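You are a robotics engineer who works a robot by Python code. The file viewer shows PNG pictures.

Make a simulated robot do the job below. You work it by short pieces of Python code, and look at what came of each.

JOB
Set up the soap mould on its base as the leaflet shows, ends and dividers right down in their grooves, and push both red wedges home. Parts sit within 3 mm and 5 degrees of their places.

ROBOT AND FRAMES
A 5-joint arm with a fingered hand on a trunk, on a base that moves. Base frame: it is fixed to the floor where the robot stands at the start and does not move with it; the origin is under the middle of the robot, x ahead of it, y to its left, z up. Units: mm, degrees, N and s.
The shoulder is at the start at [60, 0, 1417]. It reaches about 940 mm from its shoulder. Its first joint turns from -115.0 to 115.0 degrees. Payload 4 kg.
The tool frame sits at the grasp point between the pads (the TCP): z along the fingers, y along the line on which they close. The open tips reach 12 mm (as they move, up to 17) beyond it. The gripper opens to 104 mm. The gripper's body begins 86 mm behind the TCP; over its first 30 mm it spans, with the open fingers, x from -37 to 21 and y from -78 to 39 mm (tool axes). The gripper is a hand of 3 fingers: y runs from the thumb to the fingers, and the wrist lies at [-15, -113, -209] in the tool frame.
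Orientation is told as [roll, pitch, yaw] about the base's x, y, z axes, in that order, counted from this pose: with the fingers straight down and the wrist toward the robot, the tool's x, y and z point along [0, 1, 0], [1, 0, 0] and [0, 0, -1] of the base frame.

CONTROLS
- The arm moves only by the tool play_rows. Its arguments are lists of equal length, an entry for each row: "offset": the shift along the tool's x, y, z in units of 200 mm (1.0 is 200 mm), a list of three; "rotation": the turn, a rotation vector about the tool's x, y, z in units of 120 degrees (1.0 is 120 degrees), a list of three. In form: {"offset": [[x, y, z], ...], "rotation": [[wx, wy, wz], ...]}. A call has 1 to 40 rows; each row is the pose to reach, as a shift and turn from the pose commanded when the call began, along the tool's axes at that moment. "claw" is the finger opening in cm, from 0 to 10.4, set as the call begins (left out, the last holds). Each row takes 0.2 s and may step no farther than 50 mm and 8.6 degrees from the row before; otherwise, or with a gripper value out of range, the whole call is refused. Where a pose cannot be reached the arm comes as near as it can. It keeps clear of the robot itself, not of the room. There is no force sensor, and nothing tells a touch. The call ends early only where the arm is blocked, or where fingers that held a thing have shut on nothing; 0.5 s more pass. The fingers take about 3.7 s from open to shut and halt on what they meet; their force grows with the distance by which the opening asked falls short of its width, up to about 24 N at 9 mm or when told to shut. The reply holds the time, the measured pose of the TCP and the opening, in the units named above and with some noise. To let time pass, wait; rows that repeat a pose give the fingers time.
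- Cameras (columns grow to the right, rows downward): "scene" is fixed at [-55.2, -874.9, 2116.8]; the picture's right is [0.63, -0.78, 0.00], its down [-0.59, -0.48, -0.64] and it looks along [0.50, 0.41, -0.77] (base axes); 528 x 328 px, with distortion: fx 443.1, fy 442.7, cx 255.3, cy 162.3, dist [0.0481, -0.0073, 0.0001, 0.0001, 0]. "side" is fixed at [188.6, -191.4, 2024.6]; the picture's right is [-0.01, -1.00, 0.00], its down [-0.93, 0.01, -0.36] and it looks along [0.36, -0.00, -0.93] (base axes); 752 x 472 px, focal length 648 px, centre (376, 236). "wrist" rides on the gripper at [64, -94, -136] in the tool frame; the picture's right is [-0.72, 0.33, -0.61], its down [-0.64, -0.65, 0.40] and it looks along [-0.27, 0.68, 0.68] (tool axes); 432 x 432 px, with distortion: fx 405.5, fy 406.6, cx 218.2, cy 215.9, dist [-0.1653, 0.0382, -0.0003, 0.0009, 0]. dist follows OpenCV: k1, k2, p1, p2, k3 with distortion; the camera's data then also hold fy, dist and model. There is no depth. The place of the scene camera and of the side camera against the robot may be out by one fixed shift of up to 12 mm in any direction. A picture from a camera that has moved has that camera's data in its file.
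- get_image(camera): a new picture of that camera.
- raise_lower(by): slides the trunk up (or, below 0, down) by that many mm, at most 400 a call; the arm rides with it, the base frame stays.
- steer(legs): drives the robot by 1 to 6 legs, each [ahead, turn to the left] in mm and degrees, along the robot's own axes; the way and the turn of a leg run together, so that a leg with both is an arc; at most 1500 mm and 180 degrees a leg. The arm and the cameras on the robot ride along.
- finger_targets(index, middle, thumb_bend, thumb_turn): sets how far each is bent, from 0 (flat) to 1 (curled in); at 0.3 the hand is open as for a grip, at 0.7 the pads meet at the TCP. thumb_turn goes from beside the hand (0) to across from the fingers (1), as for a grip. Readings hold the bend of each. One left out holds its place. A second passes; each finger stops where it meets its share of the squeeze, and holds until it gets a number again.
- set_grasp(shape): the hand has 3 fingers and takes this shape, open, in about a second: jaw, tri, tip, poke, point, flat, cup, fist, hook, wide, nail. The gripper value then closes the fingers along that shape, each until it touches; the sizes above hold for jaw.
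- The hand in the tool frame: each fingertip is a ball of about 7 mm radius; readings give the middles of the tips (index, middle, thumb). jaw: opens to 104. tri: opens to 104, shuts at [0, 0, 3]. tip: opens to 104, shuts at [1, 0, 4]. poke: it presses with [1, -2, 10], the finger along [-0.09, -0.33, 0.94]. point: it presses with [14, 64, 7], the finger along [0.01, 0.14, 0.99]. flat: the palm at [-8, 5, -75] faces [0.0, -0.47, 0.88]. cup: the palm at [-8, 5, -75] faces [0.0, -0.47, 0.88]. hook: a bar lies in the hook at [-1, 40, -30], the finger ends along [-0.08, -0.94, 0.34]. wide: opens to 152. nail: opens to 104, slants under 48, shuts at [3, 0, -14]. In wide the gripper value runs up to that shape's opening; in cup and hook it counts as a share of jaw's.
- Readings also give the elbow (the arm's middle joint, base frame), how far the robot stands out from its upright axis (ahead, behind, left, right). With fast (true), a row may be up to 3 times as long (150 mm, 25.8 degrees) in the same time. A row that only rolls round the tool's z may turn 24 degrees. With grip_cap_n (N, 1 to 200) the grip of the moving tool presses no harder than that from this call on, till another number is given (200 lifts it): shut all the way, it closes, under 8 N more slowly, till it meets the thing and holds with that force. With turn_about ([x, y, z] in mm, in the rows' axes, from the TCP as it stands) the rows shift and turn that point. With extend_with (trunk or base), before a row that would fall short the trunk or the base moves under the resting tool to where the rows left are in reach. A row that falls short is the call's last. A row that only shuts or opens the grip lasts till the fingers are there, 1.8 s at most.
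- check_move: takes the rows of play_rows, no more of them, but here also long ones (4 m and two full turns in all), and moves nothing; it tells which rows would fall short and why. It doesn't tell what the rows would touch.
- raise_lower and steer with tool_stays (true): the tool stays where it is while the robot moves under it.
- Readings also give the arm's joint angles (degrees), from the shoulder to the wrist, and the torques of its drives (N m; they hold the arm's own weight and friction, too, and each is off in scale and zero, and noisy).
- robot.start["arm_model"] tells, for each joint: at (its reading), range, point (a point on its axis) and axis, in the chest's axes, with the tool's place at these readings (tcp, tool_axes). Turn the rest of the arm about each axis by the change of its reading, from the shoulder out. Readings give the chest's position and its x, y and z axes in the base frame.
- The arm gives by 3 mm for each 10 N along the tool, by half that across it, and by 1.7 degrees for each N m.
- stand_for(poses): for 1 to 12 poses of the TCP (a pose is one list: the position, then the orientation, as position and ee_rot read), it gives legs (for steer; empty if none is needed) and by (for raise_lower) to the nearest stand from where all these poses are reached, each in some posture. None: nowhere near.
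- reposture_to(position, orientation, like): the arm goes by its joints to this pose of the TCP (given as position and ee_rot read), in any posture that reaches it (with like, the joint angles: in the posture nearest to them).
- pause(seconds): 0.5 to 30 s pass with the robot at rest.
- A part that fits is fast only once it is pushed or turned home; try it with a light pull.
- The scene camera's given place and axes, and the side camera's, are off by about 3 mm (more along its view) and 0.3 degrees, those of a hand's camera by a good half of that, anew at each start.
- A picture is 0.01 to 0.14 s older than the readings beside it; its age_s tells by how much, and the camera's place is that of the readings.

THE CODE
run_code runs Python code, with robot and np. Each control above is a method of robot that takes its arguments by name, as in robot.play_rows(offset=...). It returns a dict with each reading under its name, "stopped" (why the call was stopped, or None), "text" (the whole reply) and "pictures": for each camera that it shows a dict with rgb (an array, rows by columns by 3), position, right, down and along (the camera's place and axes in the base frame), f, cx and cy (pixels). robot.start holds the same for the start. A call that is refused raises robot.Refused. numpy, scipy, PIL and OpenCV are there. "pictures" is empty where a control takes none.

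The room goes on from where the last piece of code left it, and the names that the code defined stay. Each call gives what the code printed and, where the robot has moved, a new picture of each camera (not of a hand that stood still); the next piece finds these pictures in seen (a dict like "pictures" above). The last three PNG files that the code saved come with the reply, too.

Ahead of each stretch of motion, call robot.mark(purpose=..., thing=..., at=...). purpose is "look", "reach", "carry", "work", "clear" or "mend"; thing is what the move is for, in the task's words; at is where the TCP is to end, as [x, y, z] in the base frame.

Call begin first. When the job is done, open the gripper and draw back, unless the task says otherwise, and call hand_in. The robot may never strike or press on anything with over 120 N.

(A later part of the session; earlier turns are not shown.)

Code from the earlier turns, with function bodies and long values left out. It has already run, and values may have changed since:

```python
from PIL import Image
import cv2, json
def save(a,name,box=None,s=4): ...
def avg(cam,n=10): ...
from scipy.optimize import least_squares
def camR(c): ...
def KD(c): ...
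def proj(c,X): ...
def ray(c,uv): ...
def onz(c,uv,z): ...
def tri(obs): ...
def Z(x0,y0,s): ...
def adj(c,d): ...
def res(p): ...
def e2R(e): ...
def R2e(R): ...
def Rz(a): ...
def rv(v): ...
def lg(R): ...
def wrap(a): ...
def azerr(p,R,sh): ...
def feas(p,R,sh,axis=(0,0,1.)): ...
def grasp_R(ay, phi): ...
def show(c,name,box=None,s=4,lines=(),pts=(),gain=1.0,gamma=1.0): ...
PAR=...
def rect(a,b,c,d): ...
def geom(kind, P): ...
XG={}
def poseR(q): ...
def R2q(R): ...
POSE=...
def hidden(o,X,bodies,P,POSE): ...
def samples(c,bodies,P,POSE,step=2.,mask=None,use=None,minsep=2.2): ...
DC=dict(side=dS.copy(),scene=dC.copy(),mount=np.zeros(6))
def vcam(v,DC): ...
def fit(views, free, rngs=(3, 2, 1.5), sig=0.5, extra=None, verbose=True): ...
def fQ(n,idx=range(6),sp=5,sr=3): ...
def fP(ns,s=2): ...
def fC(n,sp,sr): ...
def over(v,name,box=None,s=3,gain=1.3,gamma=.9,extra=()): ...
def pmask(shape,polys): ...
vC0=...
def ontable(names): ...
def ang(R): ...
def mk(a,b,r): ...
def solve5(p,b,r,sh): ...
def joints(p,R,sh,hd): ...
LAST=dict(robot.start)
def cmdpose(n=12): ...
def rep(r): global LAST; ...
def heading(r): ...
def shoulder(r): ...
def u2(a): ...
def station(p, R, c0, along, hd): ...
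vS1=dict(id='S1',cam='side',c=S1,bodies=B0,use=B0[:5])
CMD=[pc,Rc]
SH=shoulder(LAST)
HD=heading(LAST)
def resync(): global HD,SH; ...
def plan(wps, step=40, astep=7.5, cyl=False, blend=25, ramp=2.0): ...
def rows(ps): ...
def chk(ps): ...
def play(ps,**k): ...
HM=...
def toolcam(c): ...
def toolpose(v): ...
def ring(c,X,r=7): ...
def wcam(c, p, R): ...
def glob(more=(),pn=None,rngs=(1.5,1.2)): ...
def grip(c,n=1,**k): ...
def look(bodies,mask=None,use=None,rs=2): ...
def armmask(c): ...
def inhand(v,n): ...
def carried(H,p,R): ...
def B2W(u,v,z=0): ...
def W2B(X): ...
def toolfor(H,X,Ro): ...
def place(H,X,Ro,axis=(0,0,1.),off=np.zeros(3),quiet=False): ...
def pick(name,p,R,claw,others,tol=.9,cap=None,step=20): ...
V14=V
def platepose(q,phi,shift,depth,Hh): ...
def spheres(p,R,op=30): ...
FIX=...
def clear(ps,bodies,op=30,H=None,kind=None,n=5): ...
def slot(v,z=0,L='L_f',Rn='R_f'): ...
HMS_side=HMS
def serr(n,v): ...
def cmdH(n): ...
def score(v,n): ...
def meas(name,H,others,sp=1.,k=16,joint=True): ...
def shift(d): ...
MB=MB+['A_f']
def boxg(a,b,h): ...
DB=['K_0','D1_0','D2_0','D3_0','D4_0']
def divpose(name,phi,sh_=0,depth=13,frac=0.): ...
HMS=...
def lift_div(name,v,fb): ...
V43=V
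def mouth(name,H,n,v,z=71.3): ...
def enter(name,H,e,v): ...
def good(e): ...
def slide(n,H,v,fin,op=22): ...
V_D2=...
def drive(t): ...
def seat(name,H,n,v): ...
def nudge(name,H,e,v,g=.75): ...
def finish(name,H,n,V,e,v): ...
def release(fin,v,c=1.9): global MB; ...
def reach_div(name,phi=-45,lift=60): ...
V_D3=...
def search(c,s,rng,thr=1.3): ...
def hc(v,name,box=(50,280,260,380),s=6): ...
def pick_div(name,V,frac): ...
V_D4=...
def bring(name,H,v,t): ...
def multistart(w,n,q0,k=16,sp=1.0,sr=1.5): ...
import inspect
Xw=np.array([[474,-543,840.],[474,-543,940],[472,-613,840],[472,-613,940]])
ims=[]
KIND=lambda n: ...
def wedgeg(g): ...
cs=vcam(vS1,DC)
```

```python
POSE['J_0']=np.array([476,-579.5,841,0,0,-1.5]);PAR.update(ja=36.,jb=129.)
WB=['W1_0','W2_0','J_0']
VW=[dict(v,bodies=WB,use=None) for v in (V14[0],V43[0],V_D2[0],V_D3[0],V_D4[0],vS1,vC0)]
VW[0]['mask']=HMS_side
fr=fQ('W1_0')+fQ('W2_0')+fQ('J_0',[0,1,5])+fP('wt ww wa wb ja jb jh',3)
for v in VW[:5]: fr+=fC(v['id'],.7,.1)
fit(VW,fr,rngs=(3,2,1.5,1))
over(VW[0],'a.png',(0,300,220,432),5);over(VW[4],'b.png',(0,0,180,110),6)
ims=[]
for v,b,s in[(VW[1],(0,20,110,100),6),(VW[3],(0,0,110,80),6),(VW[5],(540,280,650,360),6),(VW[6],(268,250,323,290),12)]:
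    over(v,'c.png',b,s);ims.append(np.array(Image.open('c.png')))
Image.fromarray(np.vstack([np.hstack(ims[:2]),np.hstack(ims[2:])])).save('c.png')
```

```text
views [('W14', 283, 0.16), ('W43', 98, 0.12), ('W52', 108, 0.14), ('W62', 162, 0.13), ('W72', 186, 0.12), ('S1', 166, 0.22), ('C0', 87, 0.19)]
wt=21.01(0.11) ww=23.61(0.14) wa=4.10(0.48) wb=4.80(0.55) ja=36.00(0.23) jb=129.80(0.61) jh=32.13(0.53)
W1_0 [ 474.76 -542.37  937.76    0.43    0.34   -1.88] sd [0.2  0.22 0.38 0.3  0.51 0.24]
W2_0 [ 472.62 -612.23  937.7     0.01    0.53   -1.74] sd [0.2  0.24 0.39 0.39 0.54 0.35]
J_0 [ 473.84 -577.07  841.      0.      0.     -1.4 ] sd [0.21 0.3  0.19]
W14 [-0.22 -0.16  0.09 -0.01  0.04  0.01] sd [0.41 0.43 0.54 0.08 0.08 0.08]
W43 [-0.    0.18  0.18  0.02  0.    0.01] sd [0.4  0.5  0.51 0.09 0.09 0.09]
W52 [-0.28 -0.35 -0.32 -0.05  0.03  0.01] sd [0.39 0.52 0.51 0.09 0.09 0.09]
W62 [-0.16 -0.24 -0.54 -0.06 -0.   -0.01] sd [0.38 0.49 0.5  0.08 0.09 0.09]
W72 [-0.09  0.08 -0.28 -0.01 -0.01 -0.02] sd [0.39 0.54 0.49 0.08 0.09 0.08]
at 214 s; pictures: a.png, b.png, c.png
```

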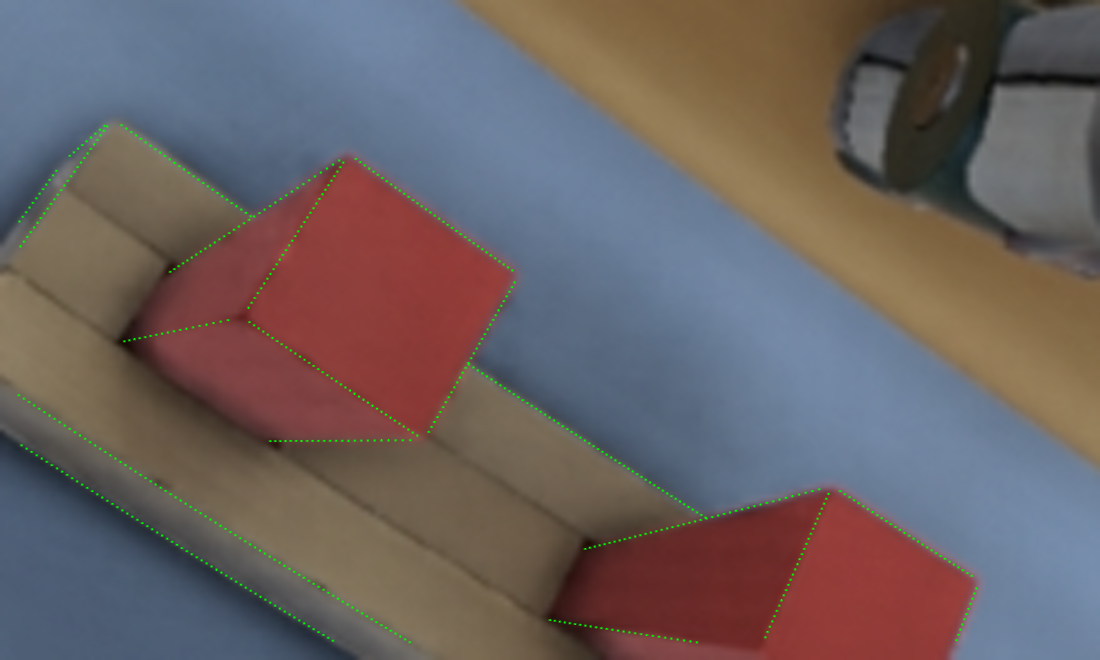

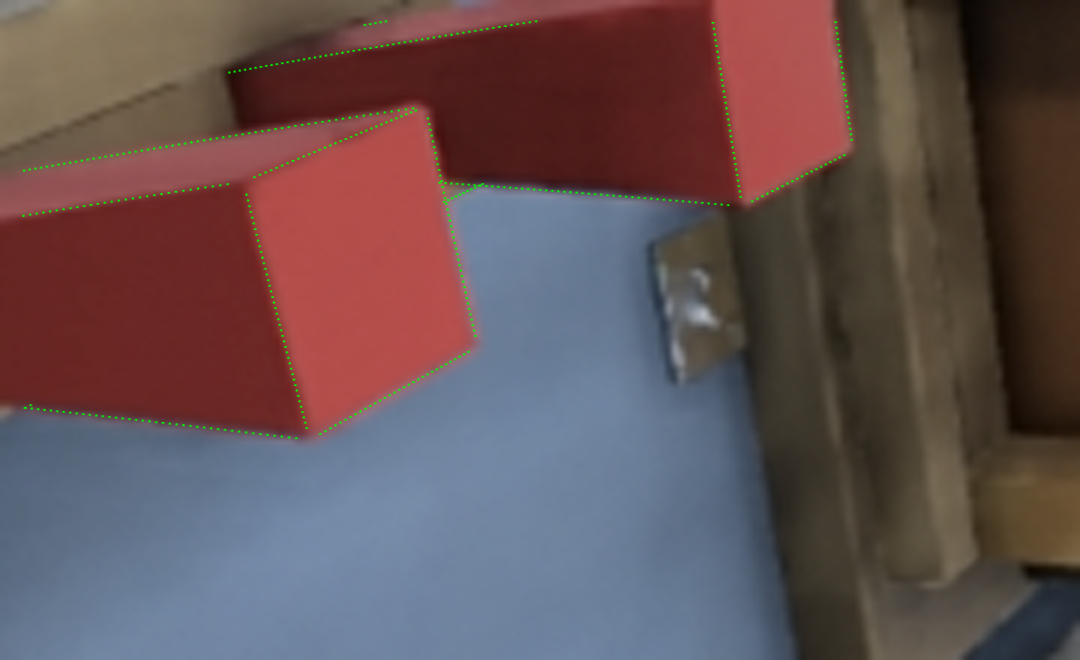

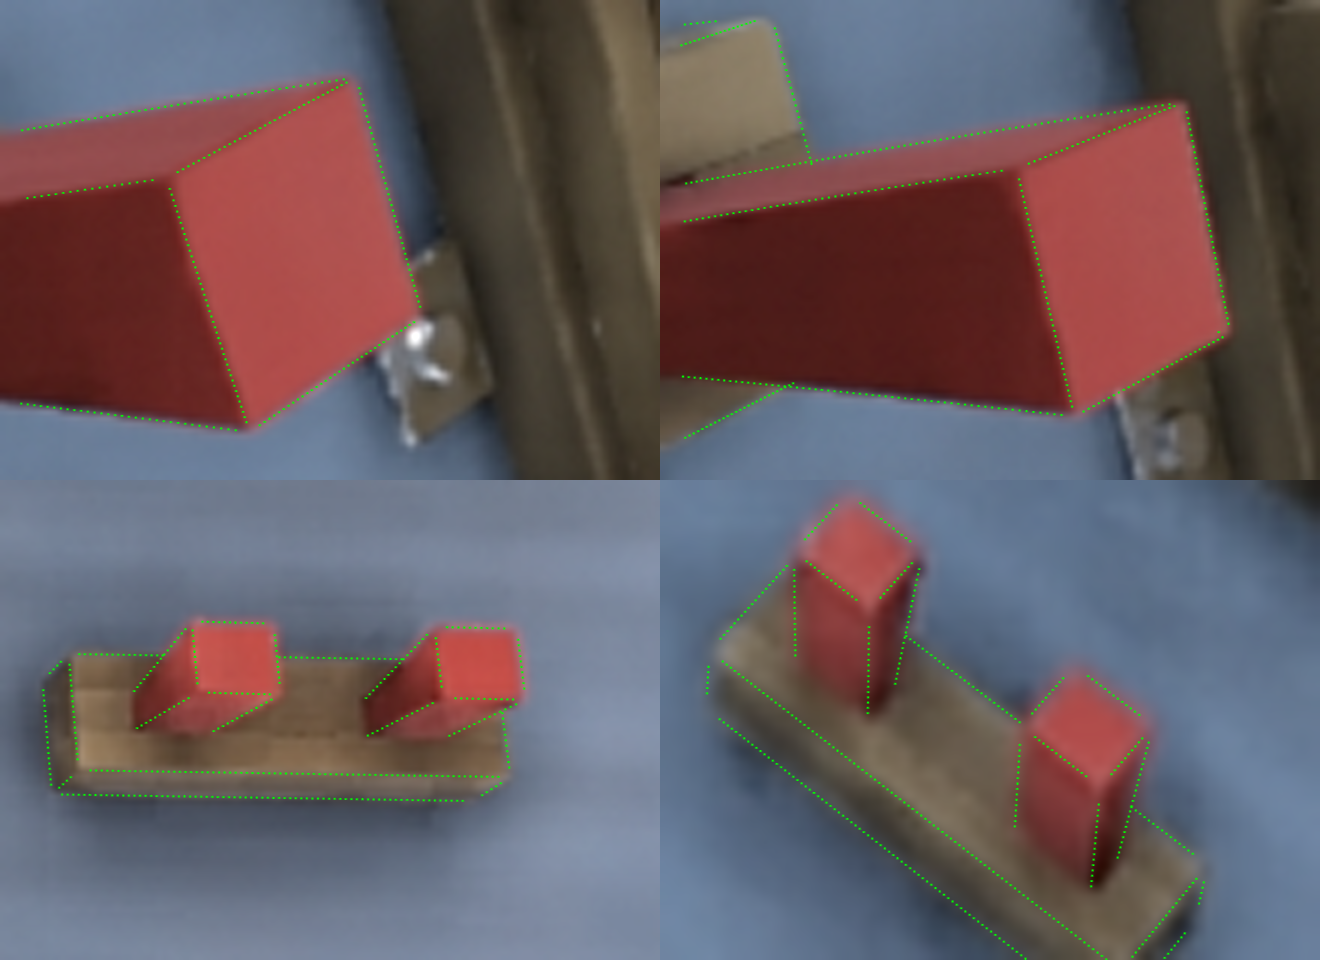

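```python
PAR.update(wa=4.45,wb=4.45)
fr=fQ('W1_0')+fQ('W2_0')+fQ('J_0',[0,1,5])+fP('wt ww',3)
fit(VW,fr,rngs=(1.5,1))
print(V14[0]['tips'],LAST['fingertips'],V43[0]['tips'],V_D4[0]['tips'])
FIX[:]=[f for f in FIX if f[0]!='wedges']
for b in MB[1:]: print(b,W2B(POSE[b][:3]),POSE[b][3:])
```

```text
views [('W14', 283, 0.16), ('W43', 98, 0.13), ('W52', 108, 0.13), ('W62', 161, 0.14), ('W72', 186, 0.12), ('S1', 166, 0.22), ('C0', 87, 0.19)]
wt=21.00(0.06) ww=23.62(0.13)
W1_0 [ 474.76 -542.37  937.75    0.42   -0.01   -1.89] sd [0.07 0.11 0.11 0.27 0.15 0.21]
W2_0 [ 472.6  -612.23  937.68    0.02    0.14   -1.72] sd [0.09 0.1  0.11 0.36 0.27 0.31]
J_0 [ 473.84 -577.06  841.      0.      0.     -1.4 ] sd [0.11 0.13 0.17]
[[6.4, 12.2, 4.2], [-11.4, 12.1, 4.6], [-0.1, -12.7, 2.0]] [[5.9, 15.4, 4.5], [-11.8, 14.9, 3.9], [-0.2, -16.9, 2.7]] [[6.8, 3.5, 4.2], [-11.1, 5.3, 5.0], [0.1, -9.9, 2.4]] [[8.7, 4.2, 3.4], [-8.8, 4.5, 4.2], [1.0, -8.7, 3.6]]
L_f [59.81 -0.44  0.67] [  0.05   0.04 178.16]
R_f [-41.81  -0.08   0.54] [ 0.01 -0.04 -1.93]
B_f [  9.54 128.72   0.64] [-0.43  0.15 -0.78]
A_f [   7.47 -129.41    0.58] [ 0.55 -0.83 -1.25]
D1_f [ 9.45 77.97  1.29] [-0.09  0.26 -1.14]
D2_f [ 8.92 25.65  1.46] [ 0.13  0.11 -1.38]
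D3_f [  8.44 -26.23   1.  ] [ 0.07 -0.24 -2.12]
D4_f [  9.09 -78.61   1.3 ] [ 0.1   0.23 -1.76]
at 214 s; pictures: none, as the robot has not moved
```

```python
def wgrasp(n,depth=7.5):
    q=POSE[n];Ro=Rz(q[5]);R=rv(Ro[:,1]*-4.)@grasp_R(q[5],0)
    return q[:3]-[0,0,depth]-R@np.array([-2.3,-.4,3.3]),R
pG,RG=wgrasp('W2_0');print(pG,RG,ang(RG))
t,d=station(pG,RG,LAST['chest position'],HD,HD);print('drive',t,'dist',d)
dv=np.r_[t*u2(HD),0]
print(joints(pG,RG,SH+dv,HD),joints(pG+[0,0,60],RG,SH+dv,HD),joints(pG+[0,0,110],RG,SH+dv,HD))
pA=pG-dv+[0,0,45]
up=shift([0,0,75])
ps=plan([up,(pA,RG)],step=40,cyl=True,blend=25,ramp=3)
chk(ps);clear(ps[:4],MB+DB+WB,22,n=6);clear(ps[4:],MB+DB+WB,45,n=6)
print(np.array([p for p,R in ps]).round(1))
print(robot.start['arm_model'])
```

```text
[ 472.84 -609.93  933.5 ] [[ 0.03  1.    0.07]
 [ 1.   -0.03 -0.  ]
 [ 0.    0.07 -1.  ]] (np.float64(-1.7163978291179351), np.float64(48.99944606731171), np.float64(-0.0003809844060281233))
drive 267.48683394602415 dist 347.6989979222394
[ 95.59  30.83 132.04 -23.86  -0.   350.64] [ 95.59  20.52 132.88 -14.4   -0.   346.21] [ 95.59  12.75 132.08  -5.83  -0.   350.41]
20 rows; joints min [ 44.81  23.01  72.54 -16.87 -62.11 346.27] max [ 95.88  61.24 132.87  -2.79  -0.   603.8 ]
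every row is in reach
[('D4_f', (5.3, 'thumb', 0)), ('D3_f', (8.8, 'index', 0)), ('R_f', (13.6, 'index', 0)), ('A_f', (22.2, 'thumb', 0)), ('L_f', (30.9, 'middle', 0)), ('base', (46.7, 'thenar', 0))]
[('D4_f', (53.4, 'index', 0)), ('L_f', (55.2, 'index', 1)), ('A_f', (56.0, 'index', 0)), ('base', (78.7, 'index', 0)), ('R_f', (84.5, 'index', 0)), ('W2_0', (92.1, 'thumb', 6))]
[[ 538.1 -311.1  936.9]
 [ 538.1 -311.1  956.8]
 [ 538.6 -312.2  986.5]
 [ 550.5 -343.2 1000.8]
 [ 562.8 -380.9  999.5]
 [ 572.9 -419.2  998.1]
 [ 580.7 -458.1  996.7]
 [ 586.1 -497.4  995.2]
 [ 589.1 -537.   993.7]
 [ 589.5 -576.7  992.2]
 [ 587.3 -616.3  990.7]
 [ 582.4 -655.6  989.1]
 [ 574.7 -694.6  987.5]
 [ 564.3 -732.5  985.8]
 [ 551.5 -768.5  984.2]
 [ 536.5 -802.3  982.6]
 [ 519.5 -833.9  980.9]
 [ 505.7 -856.   979.7]
 [ 495.9 -870.   978.9]
 [ 490.9 -876.8  978.5]]
{'at': [-2.21, 96.39, 0.0, 133.56, 0.0, -115.17, 3.17], 'range': [[-112.0, 112.0], [-18.0, 155.0], [0.0, 0.0], [2.0, 147.0], [0.0, 0.0], [-115.0, 115.0], [-172.0, 172.0]], 'point': [[60.0, -0.1, -99.9], [60.0, -0.1, 0.1], [161.1, 3.8, -11.3], [392.8, 12.7, -74.8], [330.0, 10.3, -176.4], [145.6, 3.2, -331.6], [209.1, 5.7, -361.0]], 'axis': [[0.0, 0.0001, -1.0], [-0.0386, 0.9993, 0.0001], [0.0, 0.0, 0.0], [-0.0386, 0.9993, 0.0001], [0.0, 0.0, 0.0], [-0.0386, 0.9993, 0.0001], [0.9072, 0.0351, -0.4192]], 'slides': [False, False, False, False, False, False, False], 'tcp': [344.1, 27.9, -461.5], 'tool_axes': [[-0.0154, 0.9986, 0.0503], [0.8817, -0.0102, 0.4717], [0.4715, 0.0516, -0.8803]]}
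at 214 s; pictures: scene, wrist, side
```

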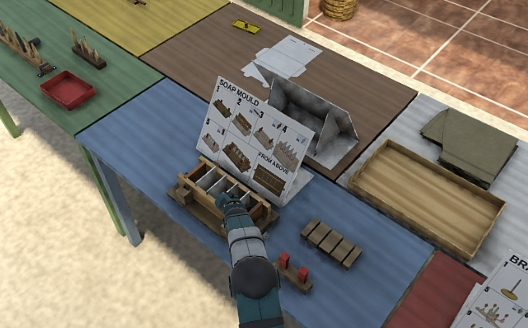

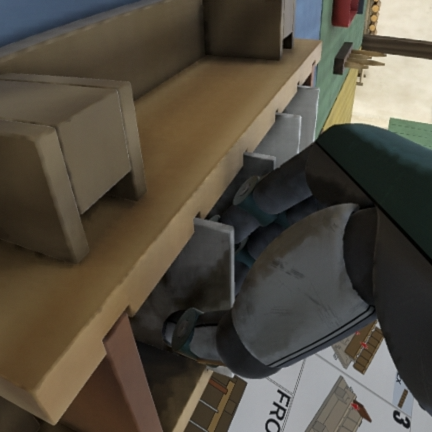

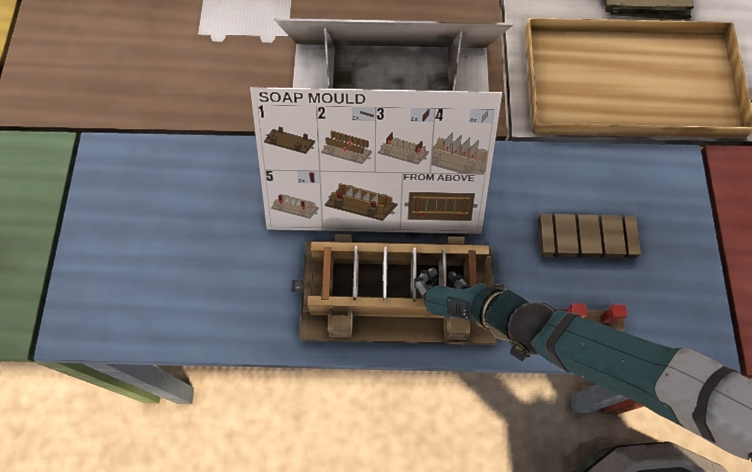

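```python
up=shift([0,0,55])
robot.mark(purpose='clear',thing='divider 4',at=list(up[0]))
play(plan([up],step=25,ramp=2))
robot.mark(purpose='reach',thing='first red wedge',at=list(pG))
ps=plan([(pA,RG)],step=40,cyl=True,ramp=3)
if chk(ps) and clear(ps,MB+DB+WB,45)>15:
    play(ps,claw=3.6)
    drive(t)
    V=look(WB,mask=HM|HMS|HMS_side);print(station(pG,RG,LAST['chest position'],HD,HD))
    over(V[0],'a.png',s=2)
```

```text
t 215.5 stop None pos [536.5, -310.1, 982.1] rot [-45.2, 3.3, 94.2] grip 17.8 base [20.9, -937.3, 94.1] chest [19.2, -937.6, 1191.2] hd 93.88
  j [44.7, 56.6, 0.0, 73.6, 0.0, -3.5, -62.0] tq [-0.14, -22.14, -0.32, -7.33, -0.08, -0.74, 0.06] tips [[5.9, 15.4, 4.5], [-11.8, 14.9, 3.9], [-0.2, -16.9, 2.7]]
  err [-1.61  0.95  0.09] [ 0.26 -0.06  0.14]
19 rows; joints min [ 45.48  23.01  75.2  -16.87 -61.26 346.27] max [ 95.88  55.56 132.87  -3.74  -0.   595.52]
every row is in reach
[('D4_f', (23.6, 'index', 1)), ('D3_f', (34.4, 'index', 0)), ('A_f', (38.0, 'index', 3)), ('L_f', (39.5, 'index', 3)), ('R_f', (52.3, 'index', 0))]
t 219.7 stop None pos [492.1, -877.5, 975.6] rot [0.2, -4.0, -2.0] grip 35.2 base [20.8, -937.3, 94.1] chest [19.2, -937.6, 1191.2] hd 93.88
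  j [95.7, 23.8, 0.0, 132.2, 0.0, -17.0, 0.2] tq [0.02, -14.1, 0.22, -4.4, -0.07, -0.7, 0.07] tips [[6.3, 25.4, 3.8], [-10.8, 24.7, 4.4], [-0.6, -26.3, 3.5]]
  err [ 1.2  -0.69 -2.9 ] [ 0.2  -0.01  0.03]
t 221.7 stop None pos [475.3, -604.9, 975.8] rot [0.2, -4.0, -1.9] grip 35.2 base [3.6, -660.7, 94.3] chest [1.4, -666.4, 1190.8] hd 94.09
  j [95.8, 23.8, 0.0, 132.2, 0.0, -17.0, 0.1] tq [-1.33, -13.18, 0.2, -4.78, -0.06, -0.68, 0.09] tips [[6.3, 25.4, 3.8], [-10.8, 24.7, 4.4], [-0.6, -26.3, 3.5]]
cmd [ 474.58 -604.26  976.53] [-1.71 49.01  0.1 ] azerr 0.24
rep-cmd [ 0.07 -1.32 -0.49] [ 0.14 -0.09  0.06]
(np.float64(-4.227436116421308), np.float64(347.37541713614826))
at 222 s; pictures: scene, wrist, side, a.png
```

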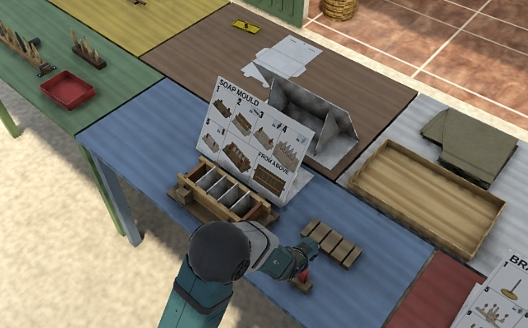

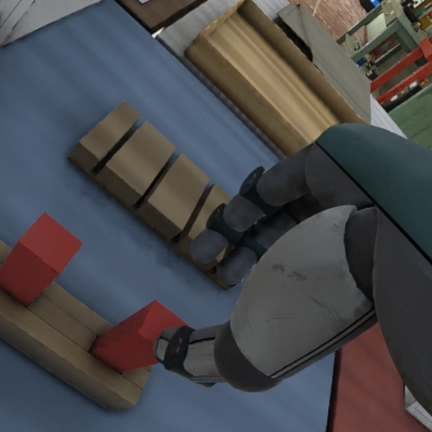

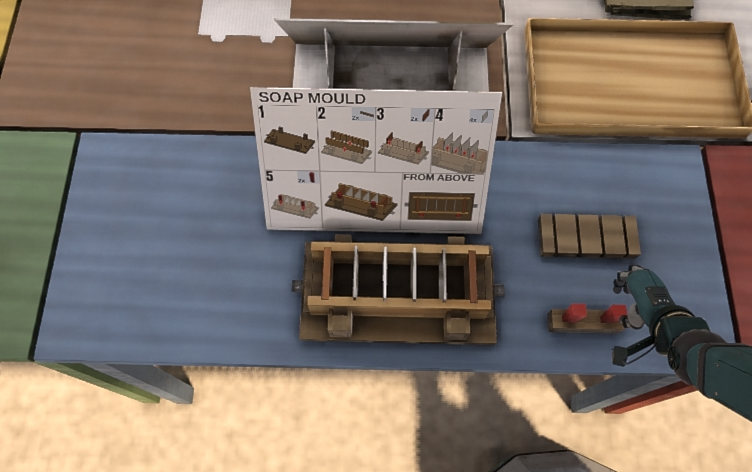

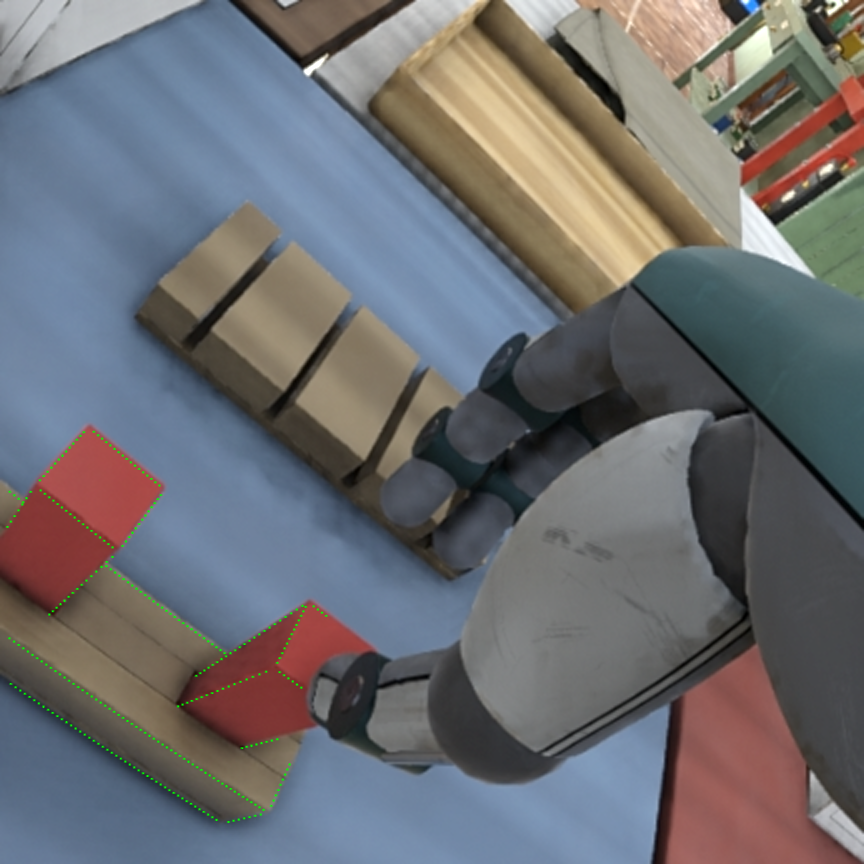

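```python
m=np.zeros((432,432),np.uint8)
po=np.array([(432,170),(380,122),(330,118),(300,150),(258,163),(235,182),(218,200),(203,212),(200,228),(186,243),(192,263),(212,268),(220,284),(238,288),(226,318),(195,325),(180,322),(156,327),(149,348),(156,366),(180,380),(210,390),(225,390),(255,398),(285,384),(378,325),(392,375),(420,425),(432,432)])
cv2.fillPoly(m,[po],1);HMW=m>0
V[0]['mask']=HMW;V[0]['bodies']=WB+DB
fit(V[:1],fC(V[0]['id'],1.5,.12));pp,RR=toolpose(V[0]);print('tool-cmd',pp-CMD[0],lg(RR@CMD[1].T))
V_W2=V
off=pp-CMD[0]
pG,RG=wgrasp('W2_0');RG2,tt=feas(pG-off,RG,SH);print(tt)
ps=plan([(pG-off+[0,0,18],RG2),(pG-off,RG2)],step=14,ramp=2,blend=6)
if chk(ps) and clear(ps,WB,36)>2:
    play(ps)
    V=look(WB+DB,mask=HMW);w=V[0]
    fit([w],fC(w['id'],1.5,.12));pp,RR=toolpose(w);print('tool-cmd',pp-CMD[0],lg(RR@CMD[1].T))
    H=inhand(w,'W2_0');print((np.array(LAST['fingertips'])-H[0])@H[1])
    over(w,'a.png',s=2)
```

```text
views [('W80', 674, 0.28)]

W80 [-0.08 -0.27 -1.09  0.01  0.06 -0.01] sd [0.2  0.24 0.27 0.07 0.05 0.05]
tool-cmd [-0.05 -0.72 -1.45] [0.08 0.01 0.02]
-0.4191735891617343
6 rows; joints min [ 95.72  24.36 131.76 -23.6   -0.   349.5 ] max [ 96.23  30.84 132.25 -17.58   0.08 352.08]
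every row is in reach
[('W2_0', (6.0, 'thumb', 4)), ('W1_0', (43.6, 'index', 5)), ('J_0', (49.0, 'thumb', 5)), ('table', (81.2, 'thumb', 5)), ('leaflet', (263.4, 'index', 5))]
t 223.1 stop None pos [472.2, -610.4, 934.2] rot [-0.3, -3.9, -2.0] grip 35.2 base [3.6, -660.8, 94.3] chest [1.0, -665.1, 1191.3] hd 94.08
  j [96.4, 30.8, 0.0, 131.7, 0.0, -23.5, -0.4] tq [-0.2, -15.31, 0.16, -3.88, -0.13, -0.64, 0.09] tips [[6.3, 25.4, 3.8], [-10.8, 24.7, 4.4], [-0.6, -26.3, 3.5]]
  err [-0.69 -1.19 -0.75] [-0.3   0.11  0.11]
rep-cmd [ 0.67 -0.73 -0.51] [-0.21 -0.16  0.06]
views [('W81', 722, 0.29)]

W81 [-0.4   0.57 -1.22 -0.04  0.15  0.07] sd [0.17 0.18 0.21 0.06 0.04 0.05]
tool-cmd [-0.11  0.07 -1.44] [-0.14  0.07  0.1 ]
[[ 25.74   9.24  -6.18]
 [ 24.99  -7.86  -6.78]
 [-25.89   2.61  -9.53]]
at 223 s; pictures: scene, wrist, side, a.png
```

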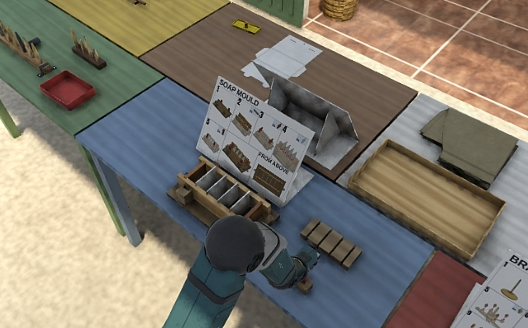

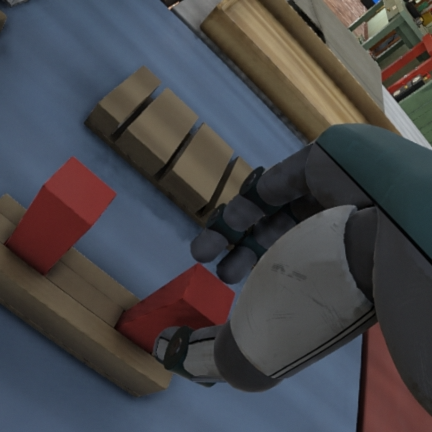

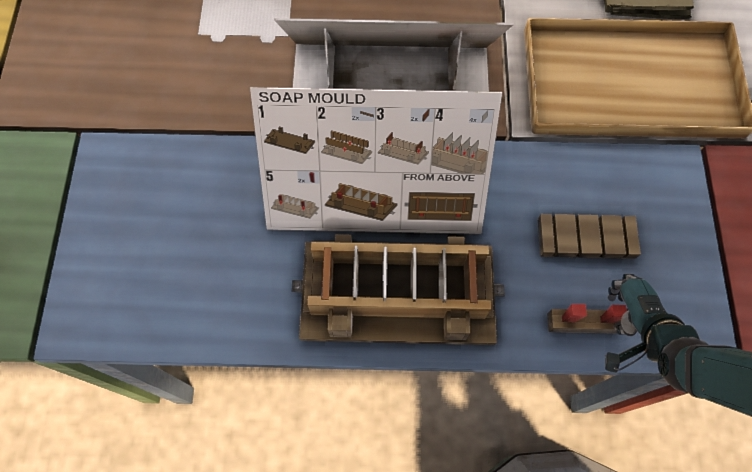

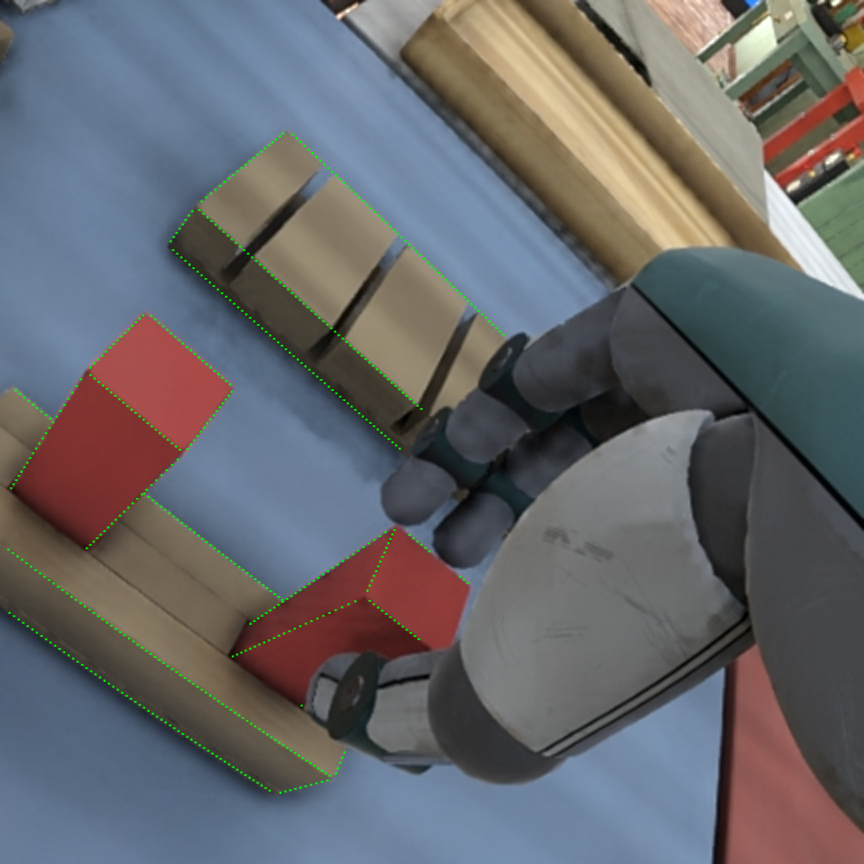

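```python
c=vcam(w,DC);T=pp+np.array(LAST['fingertips'])@RR.T
ln=[]
for X in T:
    a=X-c['position'];a/=np.linalg.norm(a);e1=np.cross(a,[0,0,1]);e1/=np.linalg.norm(e1);e2=np.cross(a,e1)
    P_=[X+7*(np.cos(t_)*e1+np.sin(t_)*e2) for t_ in np.linspace(0,2*np.pi,25)];ln+=list(zip(P_,P_[1:]))
show(c,'a.png',(110,200,290,400),5,lines=ln,gain=1.5)
```

```text
at 223 s; pictures: a.png
```

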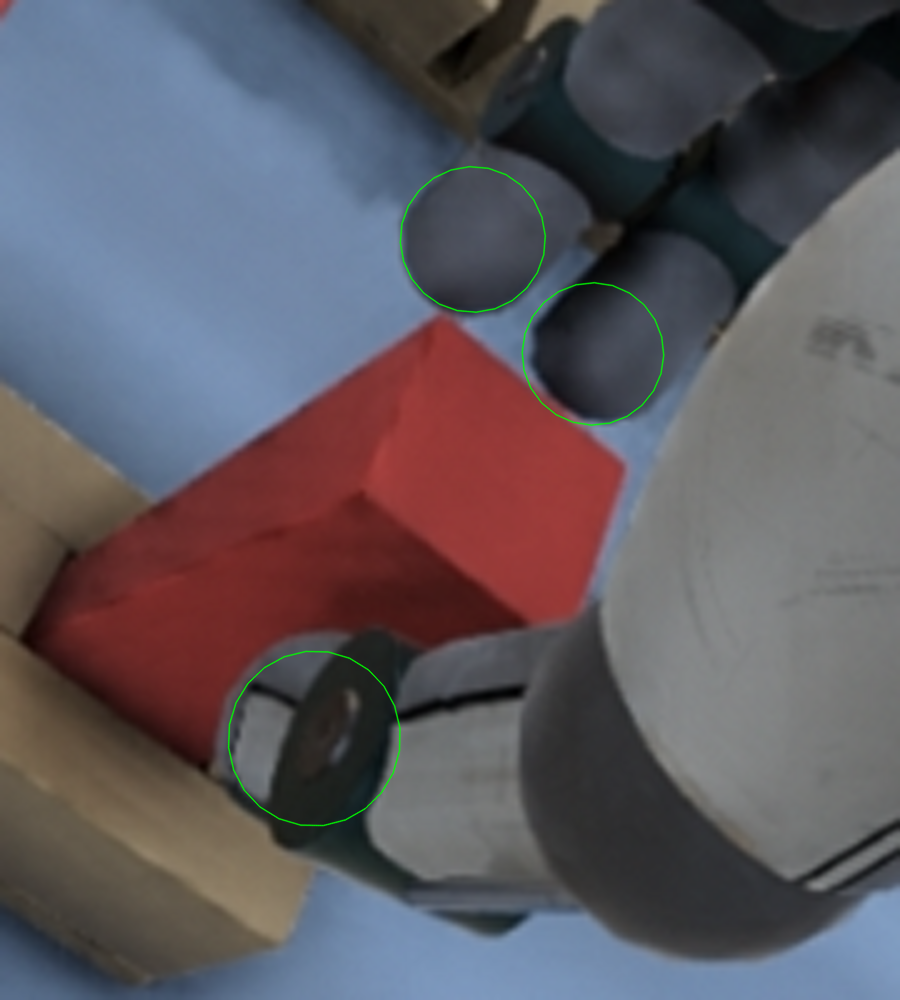

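```python
grip(0,2)
V=look(WB+DB,mask=HMW|HMS_side);w=V[0]
fit([dict(w,use=['W1_0','J_0','K_0'])],fC(w['id'],1.5,.12))
POSE['W2_a']=POSE['W2_0'].copy();w['bodies']=['W1_0','J_0','K_0','W2_a']
fit([dict(w,use=['W2_a'])],fQ('W2_a',sp=1,sr=2))
H=inhand(w,'W2_a');print((np.array(LAST['fingertips'])-H[0])@H[1])
over(w,'a.png',(90,190,300,410),4)
```

```text
t 225.0 stop None pos [472.1, -610.2, 934.0] rot [-0.3, -3.9, -2.0] grip 11.5 base [3.6, -660.8, 94.3] chest [1.0, -665.0, 1191.3] hd 94.08
  j [96.4, 30.9, 0.0, 131.7, 0.0, -23.5, -0.4] tq [-0.81, -15.14, -0.17, -4.08, -0.07, -0.73, 0.1] tips [[9.1, -1.4, -1.1], [-11.0, 18.7, 6.7], [-2.5, -9.3, 0.8]]
  err [-0.79 -0.99 -0.95] [-0.3   0.11  0.11]
rep-cmd [ 0.47 -0.53 -0.71] [-0.22 -0.16  0.09]
views [('W82', 629, 0.34)]

W82 [-0.41  0.39 -1.61  0.03  0.12  0.03] sd [0.21 0.19 0.27 0.07 0.05 0.06]
views [('W82', 40, 0.67)]

W2_a [ 472.94 -613.14  938.5    -0.12    0.3    -3.12] sd [0.72 0.57 0.74 1.04 0.99 1.8 ]
[[ -2.06  13.07  -4.49]
 [ 18.93  -6.64 -10.78]
 [ -9.58   1.33  -6.98]]
at 225 s; pictures: scene, wrist, side, a.png
```

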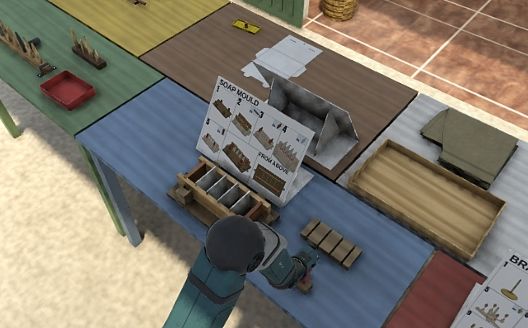

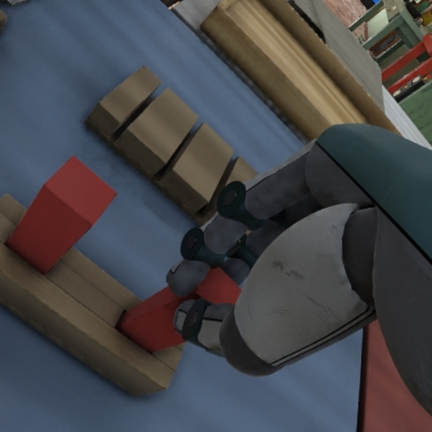

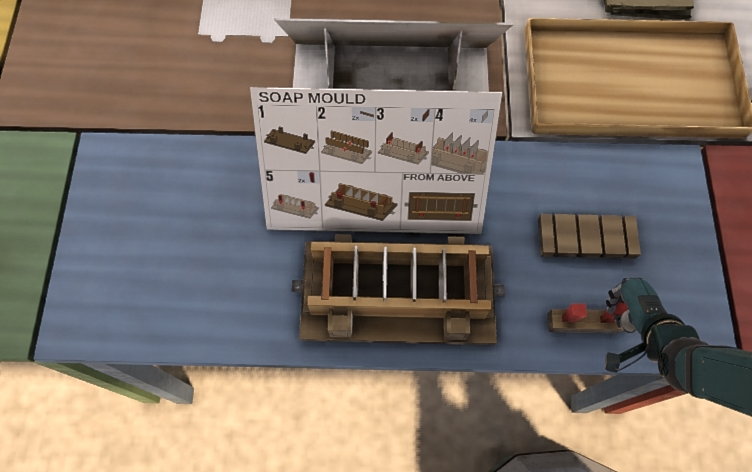

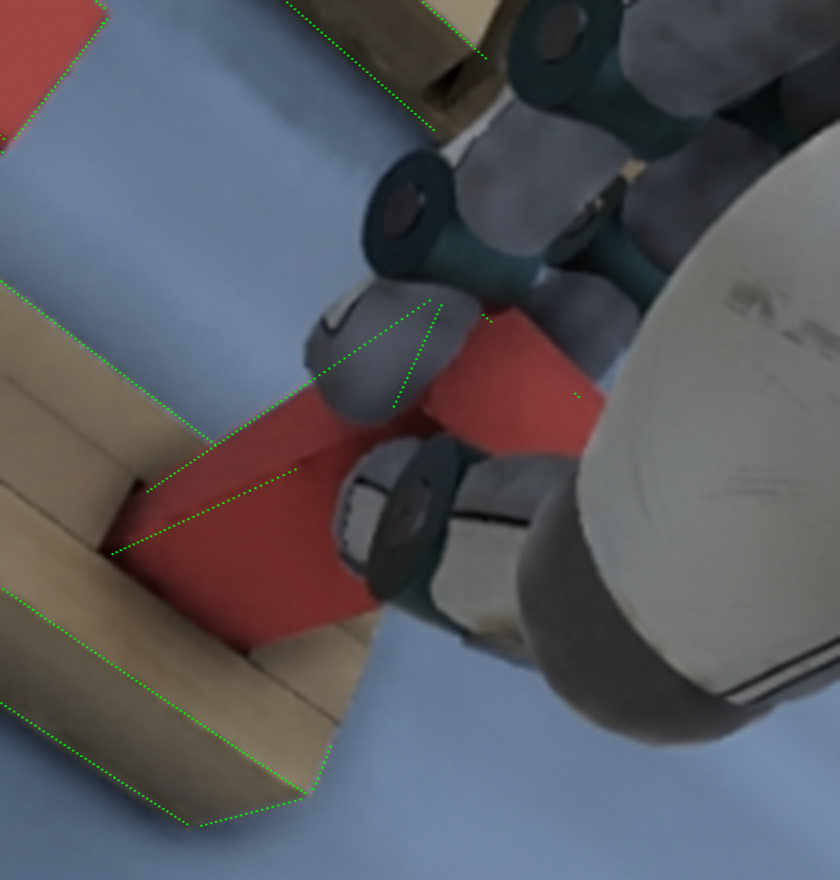

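```python
def pmask(po,box=(0,0),s=1):
    m=np.zeros((432,432),np.uint8);cv2.fillPoly(m,[np.round(np.array(po)/s+box).astype(np.int32)],1);return cv2.dilate(m,np.ones((3,3)))>0
mk1=pmask([(840,0),(500,0),(500,100),(430,150),(365,180),(360,280),(303,335),(305,385),(350,428),(400,415),(485,320),(520,305),(605,390),(580,455),(470,435),(400,435),(340,480),(330,545),(375,610),(520,665),(600,735),(700,750),(840,690)],(90,190),4)|pmask([(300,130),(432,130),(432,432),(300,432)])
w['mask']=mk1;c=vcam(w,DC)
uv=(np.array([(513,308),(425,407)])+.5)/4-.5+[90,190]
q0=POSE['W2_0']
def res(q):
    P_=lambda x:q[:3]+np.array(x)@poseR(q).T
    return np.r_[(proj(c,P_([[10.5,11.8,0],[-10.5,11.8,0]]))-uv).ravel(),(P_([0,0,-68])-(q0[:3]-[0,0,68]))*[1,1,.4],(q[5]-q0[5])*.1]
POSE['W2_a']=least_squares(res,q0.copy()).x;print(POSE['W2_a'])
fit([dict(w,use=['W2_a'])],fQ('W2_a',sp=2,sr=3),rngs=(2,1.5,1))
H=inhand(w,'W2_a');print((np.array(LAST['fingertips'])-H[0])@H[1])
over(w,'a.png',(90,190,300,410),4);print(LAST.keys());print(LAST['text'])
```

```text
[ 474.49 -618.65  937.32    4.67    3.18  -17.8 ]
views [('W82', 49, 0.82)]

W2_a [ 475.77 -617.35  937.34    4.25    2.53  -16.54] sd [1.08 1.21 1.5  1.25 1.43 2.64]
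[[ -8.82  15.13  -4.87]
 [ 16.4    0.46  -9.05]
 [-13.31   1.8   -6.51]]
dict_keys(['stopped', 'text', 'time', 'position', 'ee_rot', 'grip_width', 'shape', 'bend', 'fingertips', 'joint angles', 'joint torques', 'elbow', "joints allow a turn about the tool's z of", 'trunk travel left (down, up)', 'robot x, y, heading', 'stands out', 'chest position', 'chest axes', 'pictures'])
time: 225.0
position: [472.1, -610.2, 934.0]
ee_rot: [-0.3, -3.9, -2.0]
grip_width: 11.5
shape: jaw
bend: [0.73, 0.6, 0.65, 1.0]
fingertips: [[9.1, -1.4, -1.1], [-11.0, 18.7, 6.7], [-2.5, -9.3, 0.8]]
joint angles: [96.4, 30.9, 0.0, 131.7, 0.0, -23.5, -0.4]
joint torques: [-0.81, -15.14, -0.17, -4.08, -0.07, -0.73, 0.1]
elbow: [206.8, -611.4, 1465.1]
joints allow a turn about the tool's z of: [0.0, 0.0]
trunk travel left (down, up): [-703.0, 287.0]
robot x, y, heading: [3.6, -660.8, 94.3]
stands out: [286.0, 286.0, 326.0, 527.0]
chest position: [1.0, -665.0, 1191.3]
chest axes: [[-0.0712, 0.9975, 0.0], [-0.9975, -0.0712, 0.0002], [0.0002, 0.0, 1.0]]
at 225 s; pictures: a.png
```

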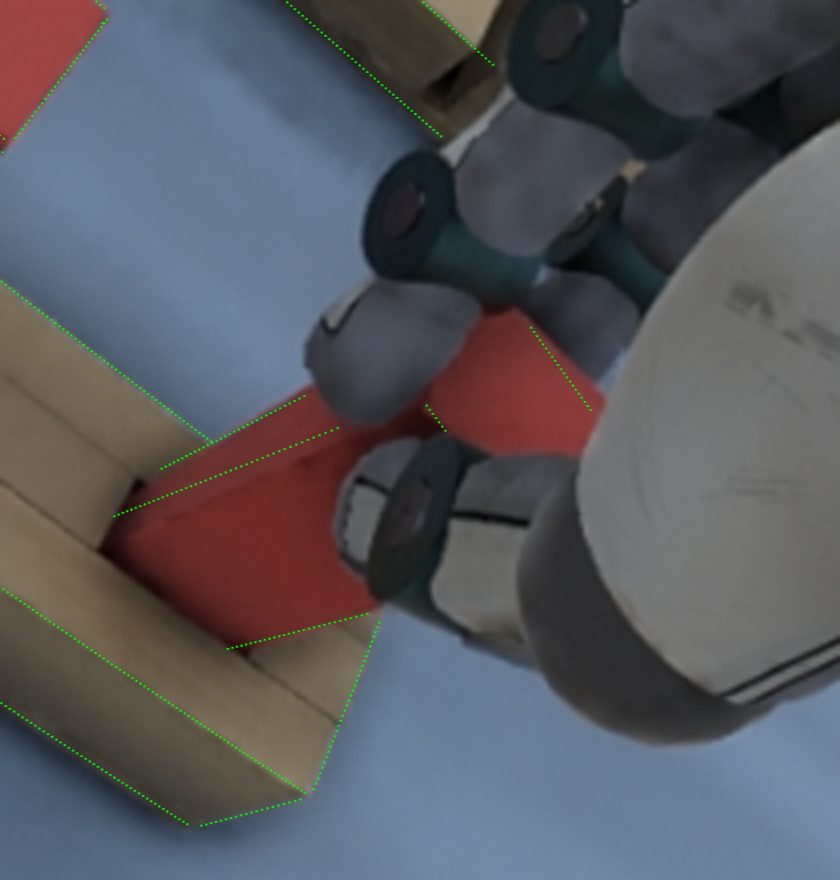

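```python
robot.mark(purpose='mend',thing='first red wedge',at=list(CMD[0]+[0,-1,-6]))
grip(3.4)
V=look(WB+DB,mask=HMW);w=V[0]
fit([dict(w,use=['W1_0','J_0','K_0'])],fC(w['id'],1.5,.12))
print(POSE['W2_0'])
fit([dict(w,use=['W2_0'])],fQ('W2_0',sp=1,sr=2))
H=inhand(w,'W2_0');print((np.array(LAST['fingertips'])-H[0])@H[1])
over(w,'a.png',(0,130,300,410),3)
```

```text
t 226.4 stop None pos [472.0, -610.5, 934.5] rot [-0.3, -3.9, -2.0] grip 34.3 base [3.6, -660.9, 94.3] chest [0.9, -665.1, 1191.3] hd 94.08
  j [96.4, 30.8, 0.0, 131.7, 0.0, -23.4, -0.4] tq [-0.44, -14.65, 0.03, -3.77, -0.12, -0.67, 0.06] tips [[7.6, 23.3, 3.8], [-10.9, 25.2, 4.5], [-1.2, -24.6, 2.8]]
  err [-0.89 -1.29 -0.45] [-0.3   0.11  0.11]
rep-cmd [ 0.47 -0.83 -0.21] [-0.21 -0.17  0.04]
views [('W83', 626, 0.34)]

W83 [-0.41  0.38 -1.3   0.    0.12  0.06] sd [0.2  0.19 0.27 0.08 0.05 0.05]
[ 472.6  -612.23  937.68    0.02    0.14   -1.72]
views [('W83', 86, 0.41)]

W2_0 [ 474.14 -610.59  939.21    0.1     2.78   -0.86] sd [0.8  0.38 0.57 0.74 1.12 1.08]
[[ 22.57   8.34  -6.74]
 [ 24.15 -10.2   -7.17]
 [-25.29   0.52 -11.35]]
at 226 s; pictures: scene, wrist, side, a.png
```

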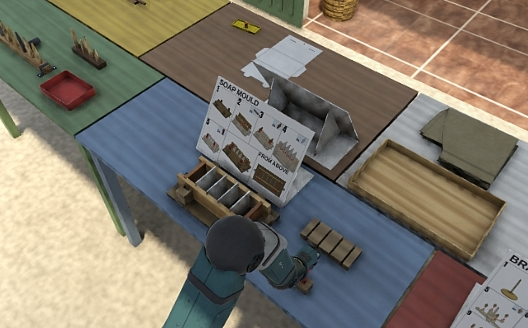

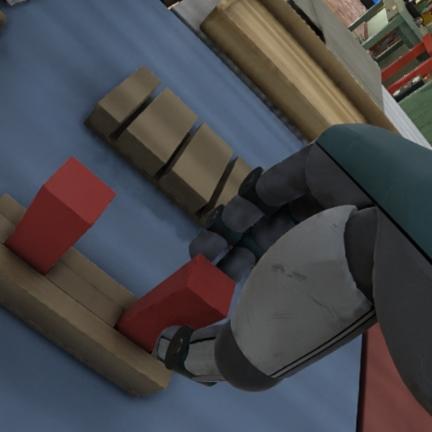

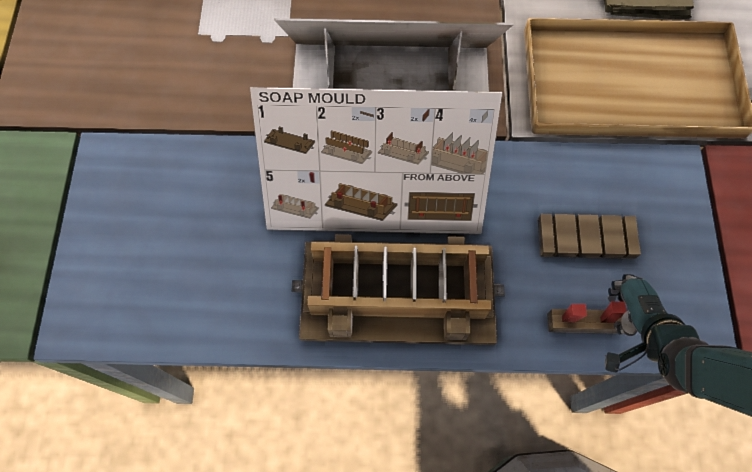

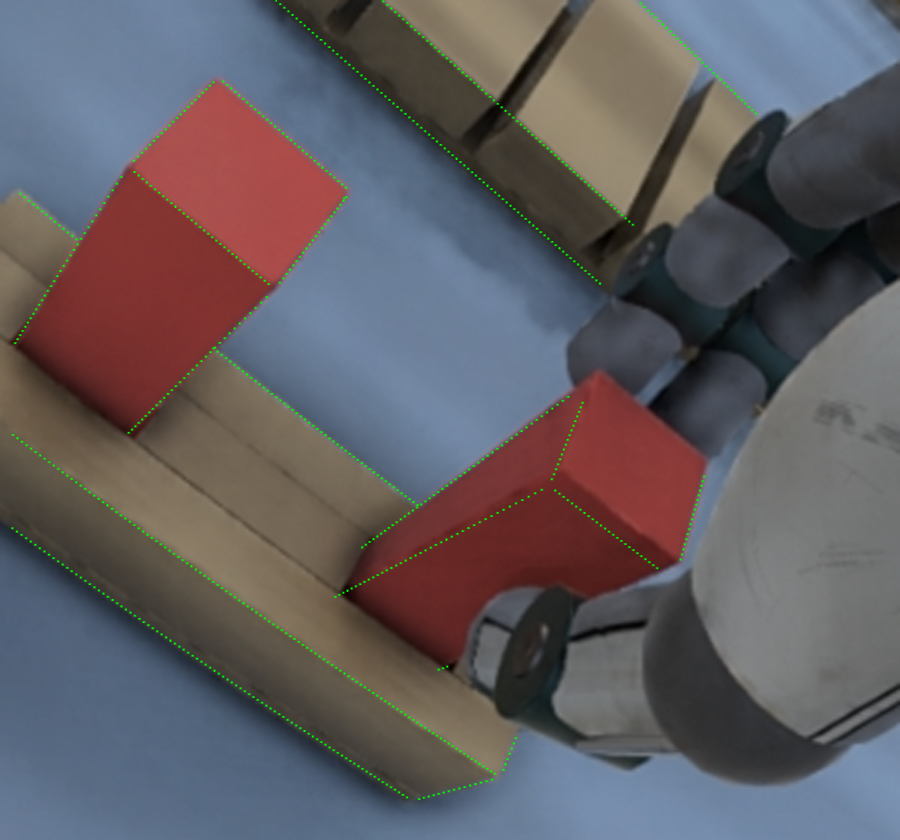

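```python
HMW2=pmask([(900,270),(790,340),(720,450),(695,565),(600,595),(520,582),(470,620),(465,670),(500,720),(630,775),(780,790),(900,720)],(0,130),3)|pmask([(300,120),(432,120),(432,432),(300,432)])
w['mask']=HMW2;c=vcam(w,DC)
uv=(np.array([(597,370),(552,477),(706,462),(681,561)])+.5)/3-.5+[0,130]
def res(q):
    P_=lambda x:q[:3]+np.array(x)@poseR(q).T
    return np.r_[(proj(c,P_([[10.5,11.8,0],[-10.5,11.8,0],[10.5,-11.8,0],[-10.5,-11.8,0]]))-uv).ravel(),(P_([0,0,-68])-[472.5,-612.2,869.7])*[1,1,2]]
POSE['W2_0']=least_squares(res,POSE['W2_0'].copy()).x;print(POSE['W2_0'])
fit([dict(w,use=['W2_0']),dict(V[2],use=['W2_0'])],fQ('W2_0',[0,1,3,4,5],sp=1,sr=2)+fQ('W2_0',[2],sp=.4),rngs=(1.5,1))
H=inhand(w,'W2_0');print((np.array(LAST['fingertips'])-H[0])@H[1])
over(w,'a.png',(0,130,300,410),3)
```

```text
[ 477.68 -611.46  937.56   -0.89    4.17   -0.38]
views [('W83', 140, 0.26), ('C83', 0, None)]

W2_0 [ 478.38 -611.57  937.58   -0.59    4.53   -1.73] sd [0.3  0.23 0.38 0.51 0.72 0.33]
[[ 18.25   9.59  -4.66]
 [ 20.13  -8.92  -5.24]
 [-29.32   1.11 -10.82]]
at 226 s; pictures: a.png
```

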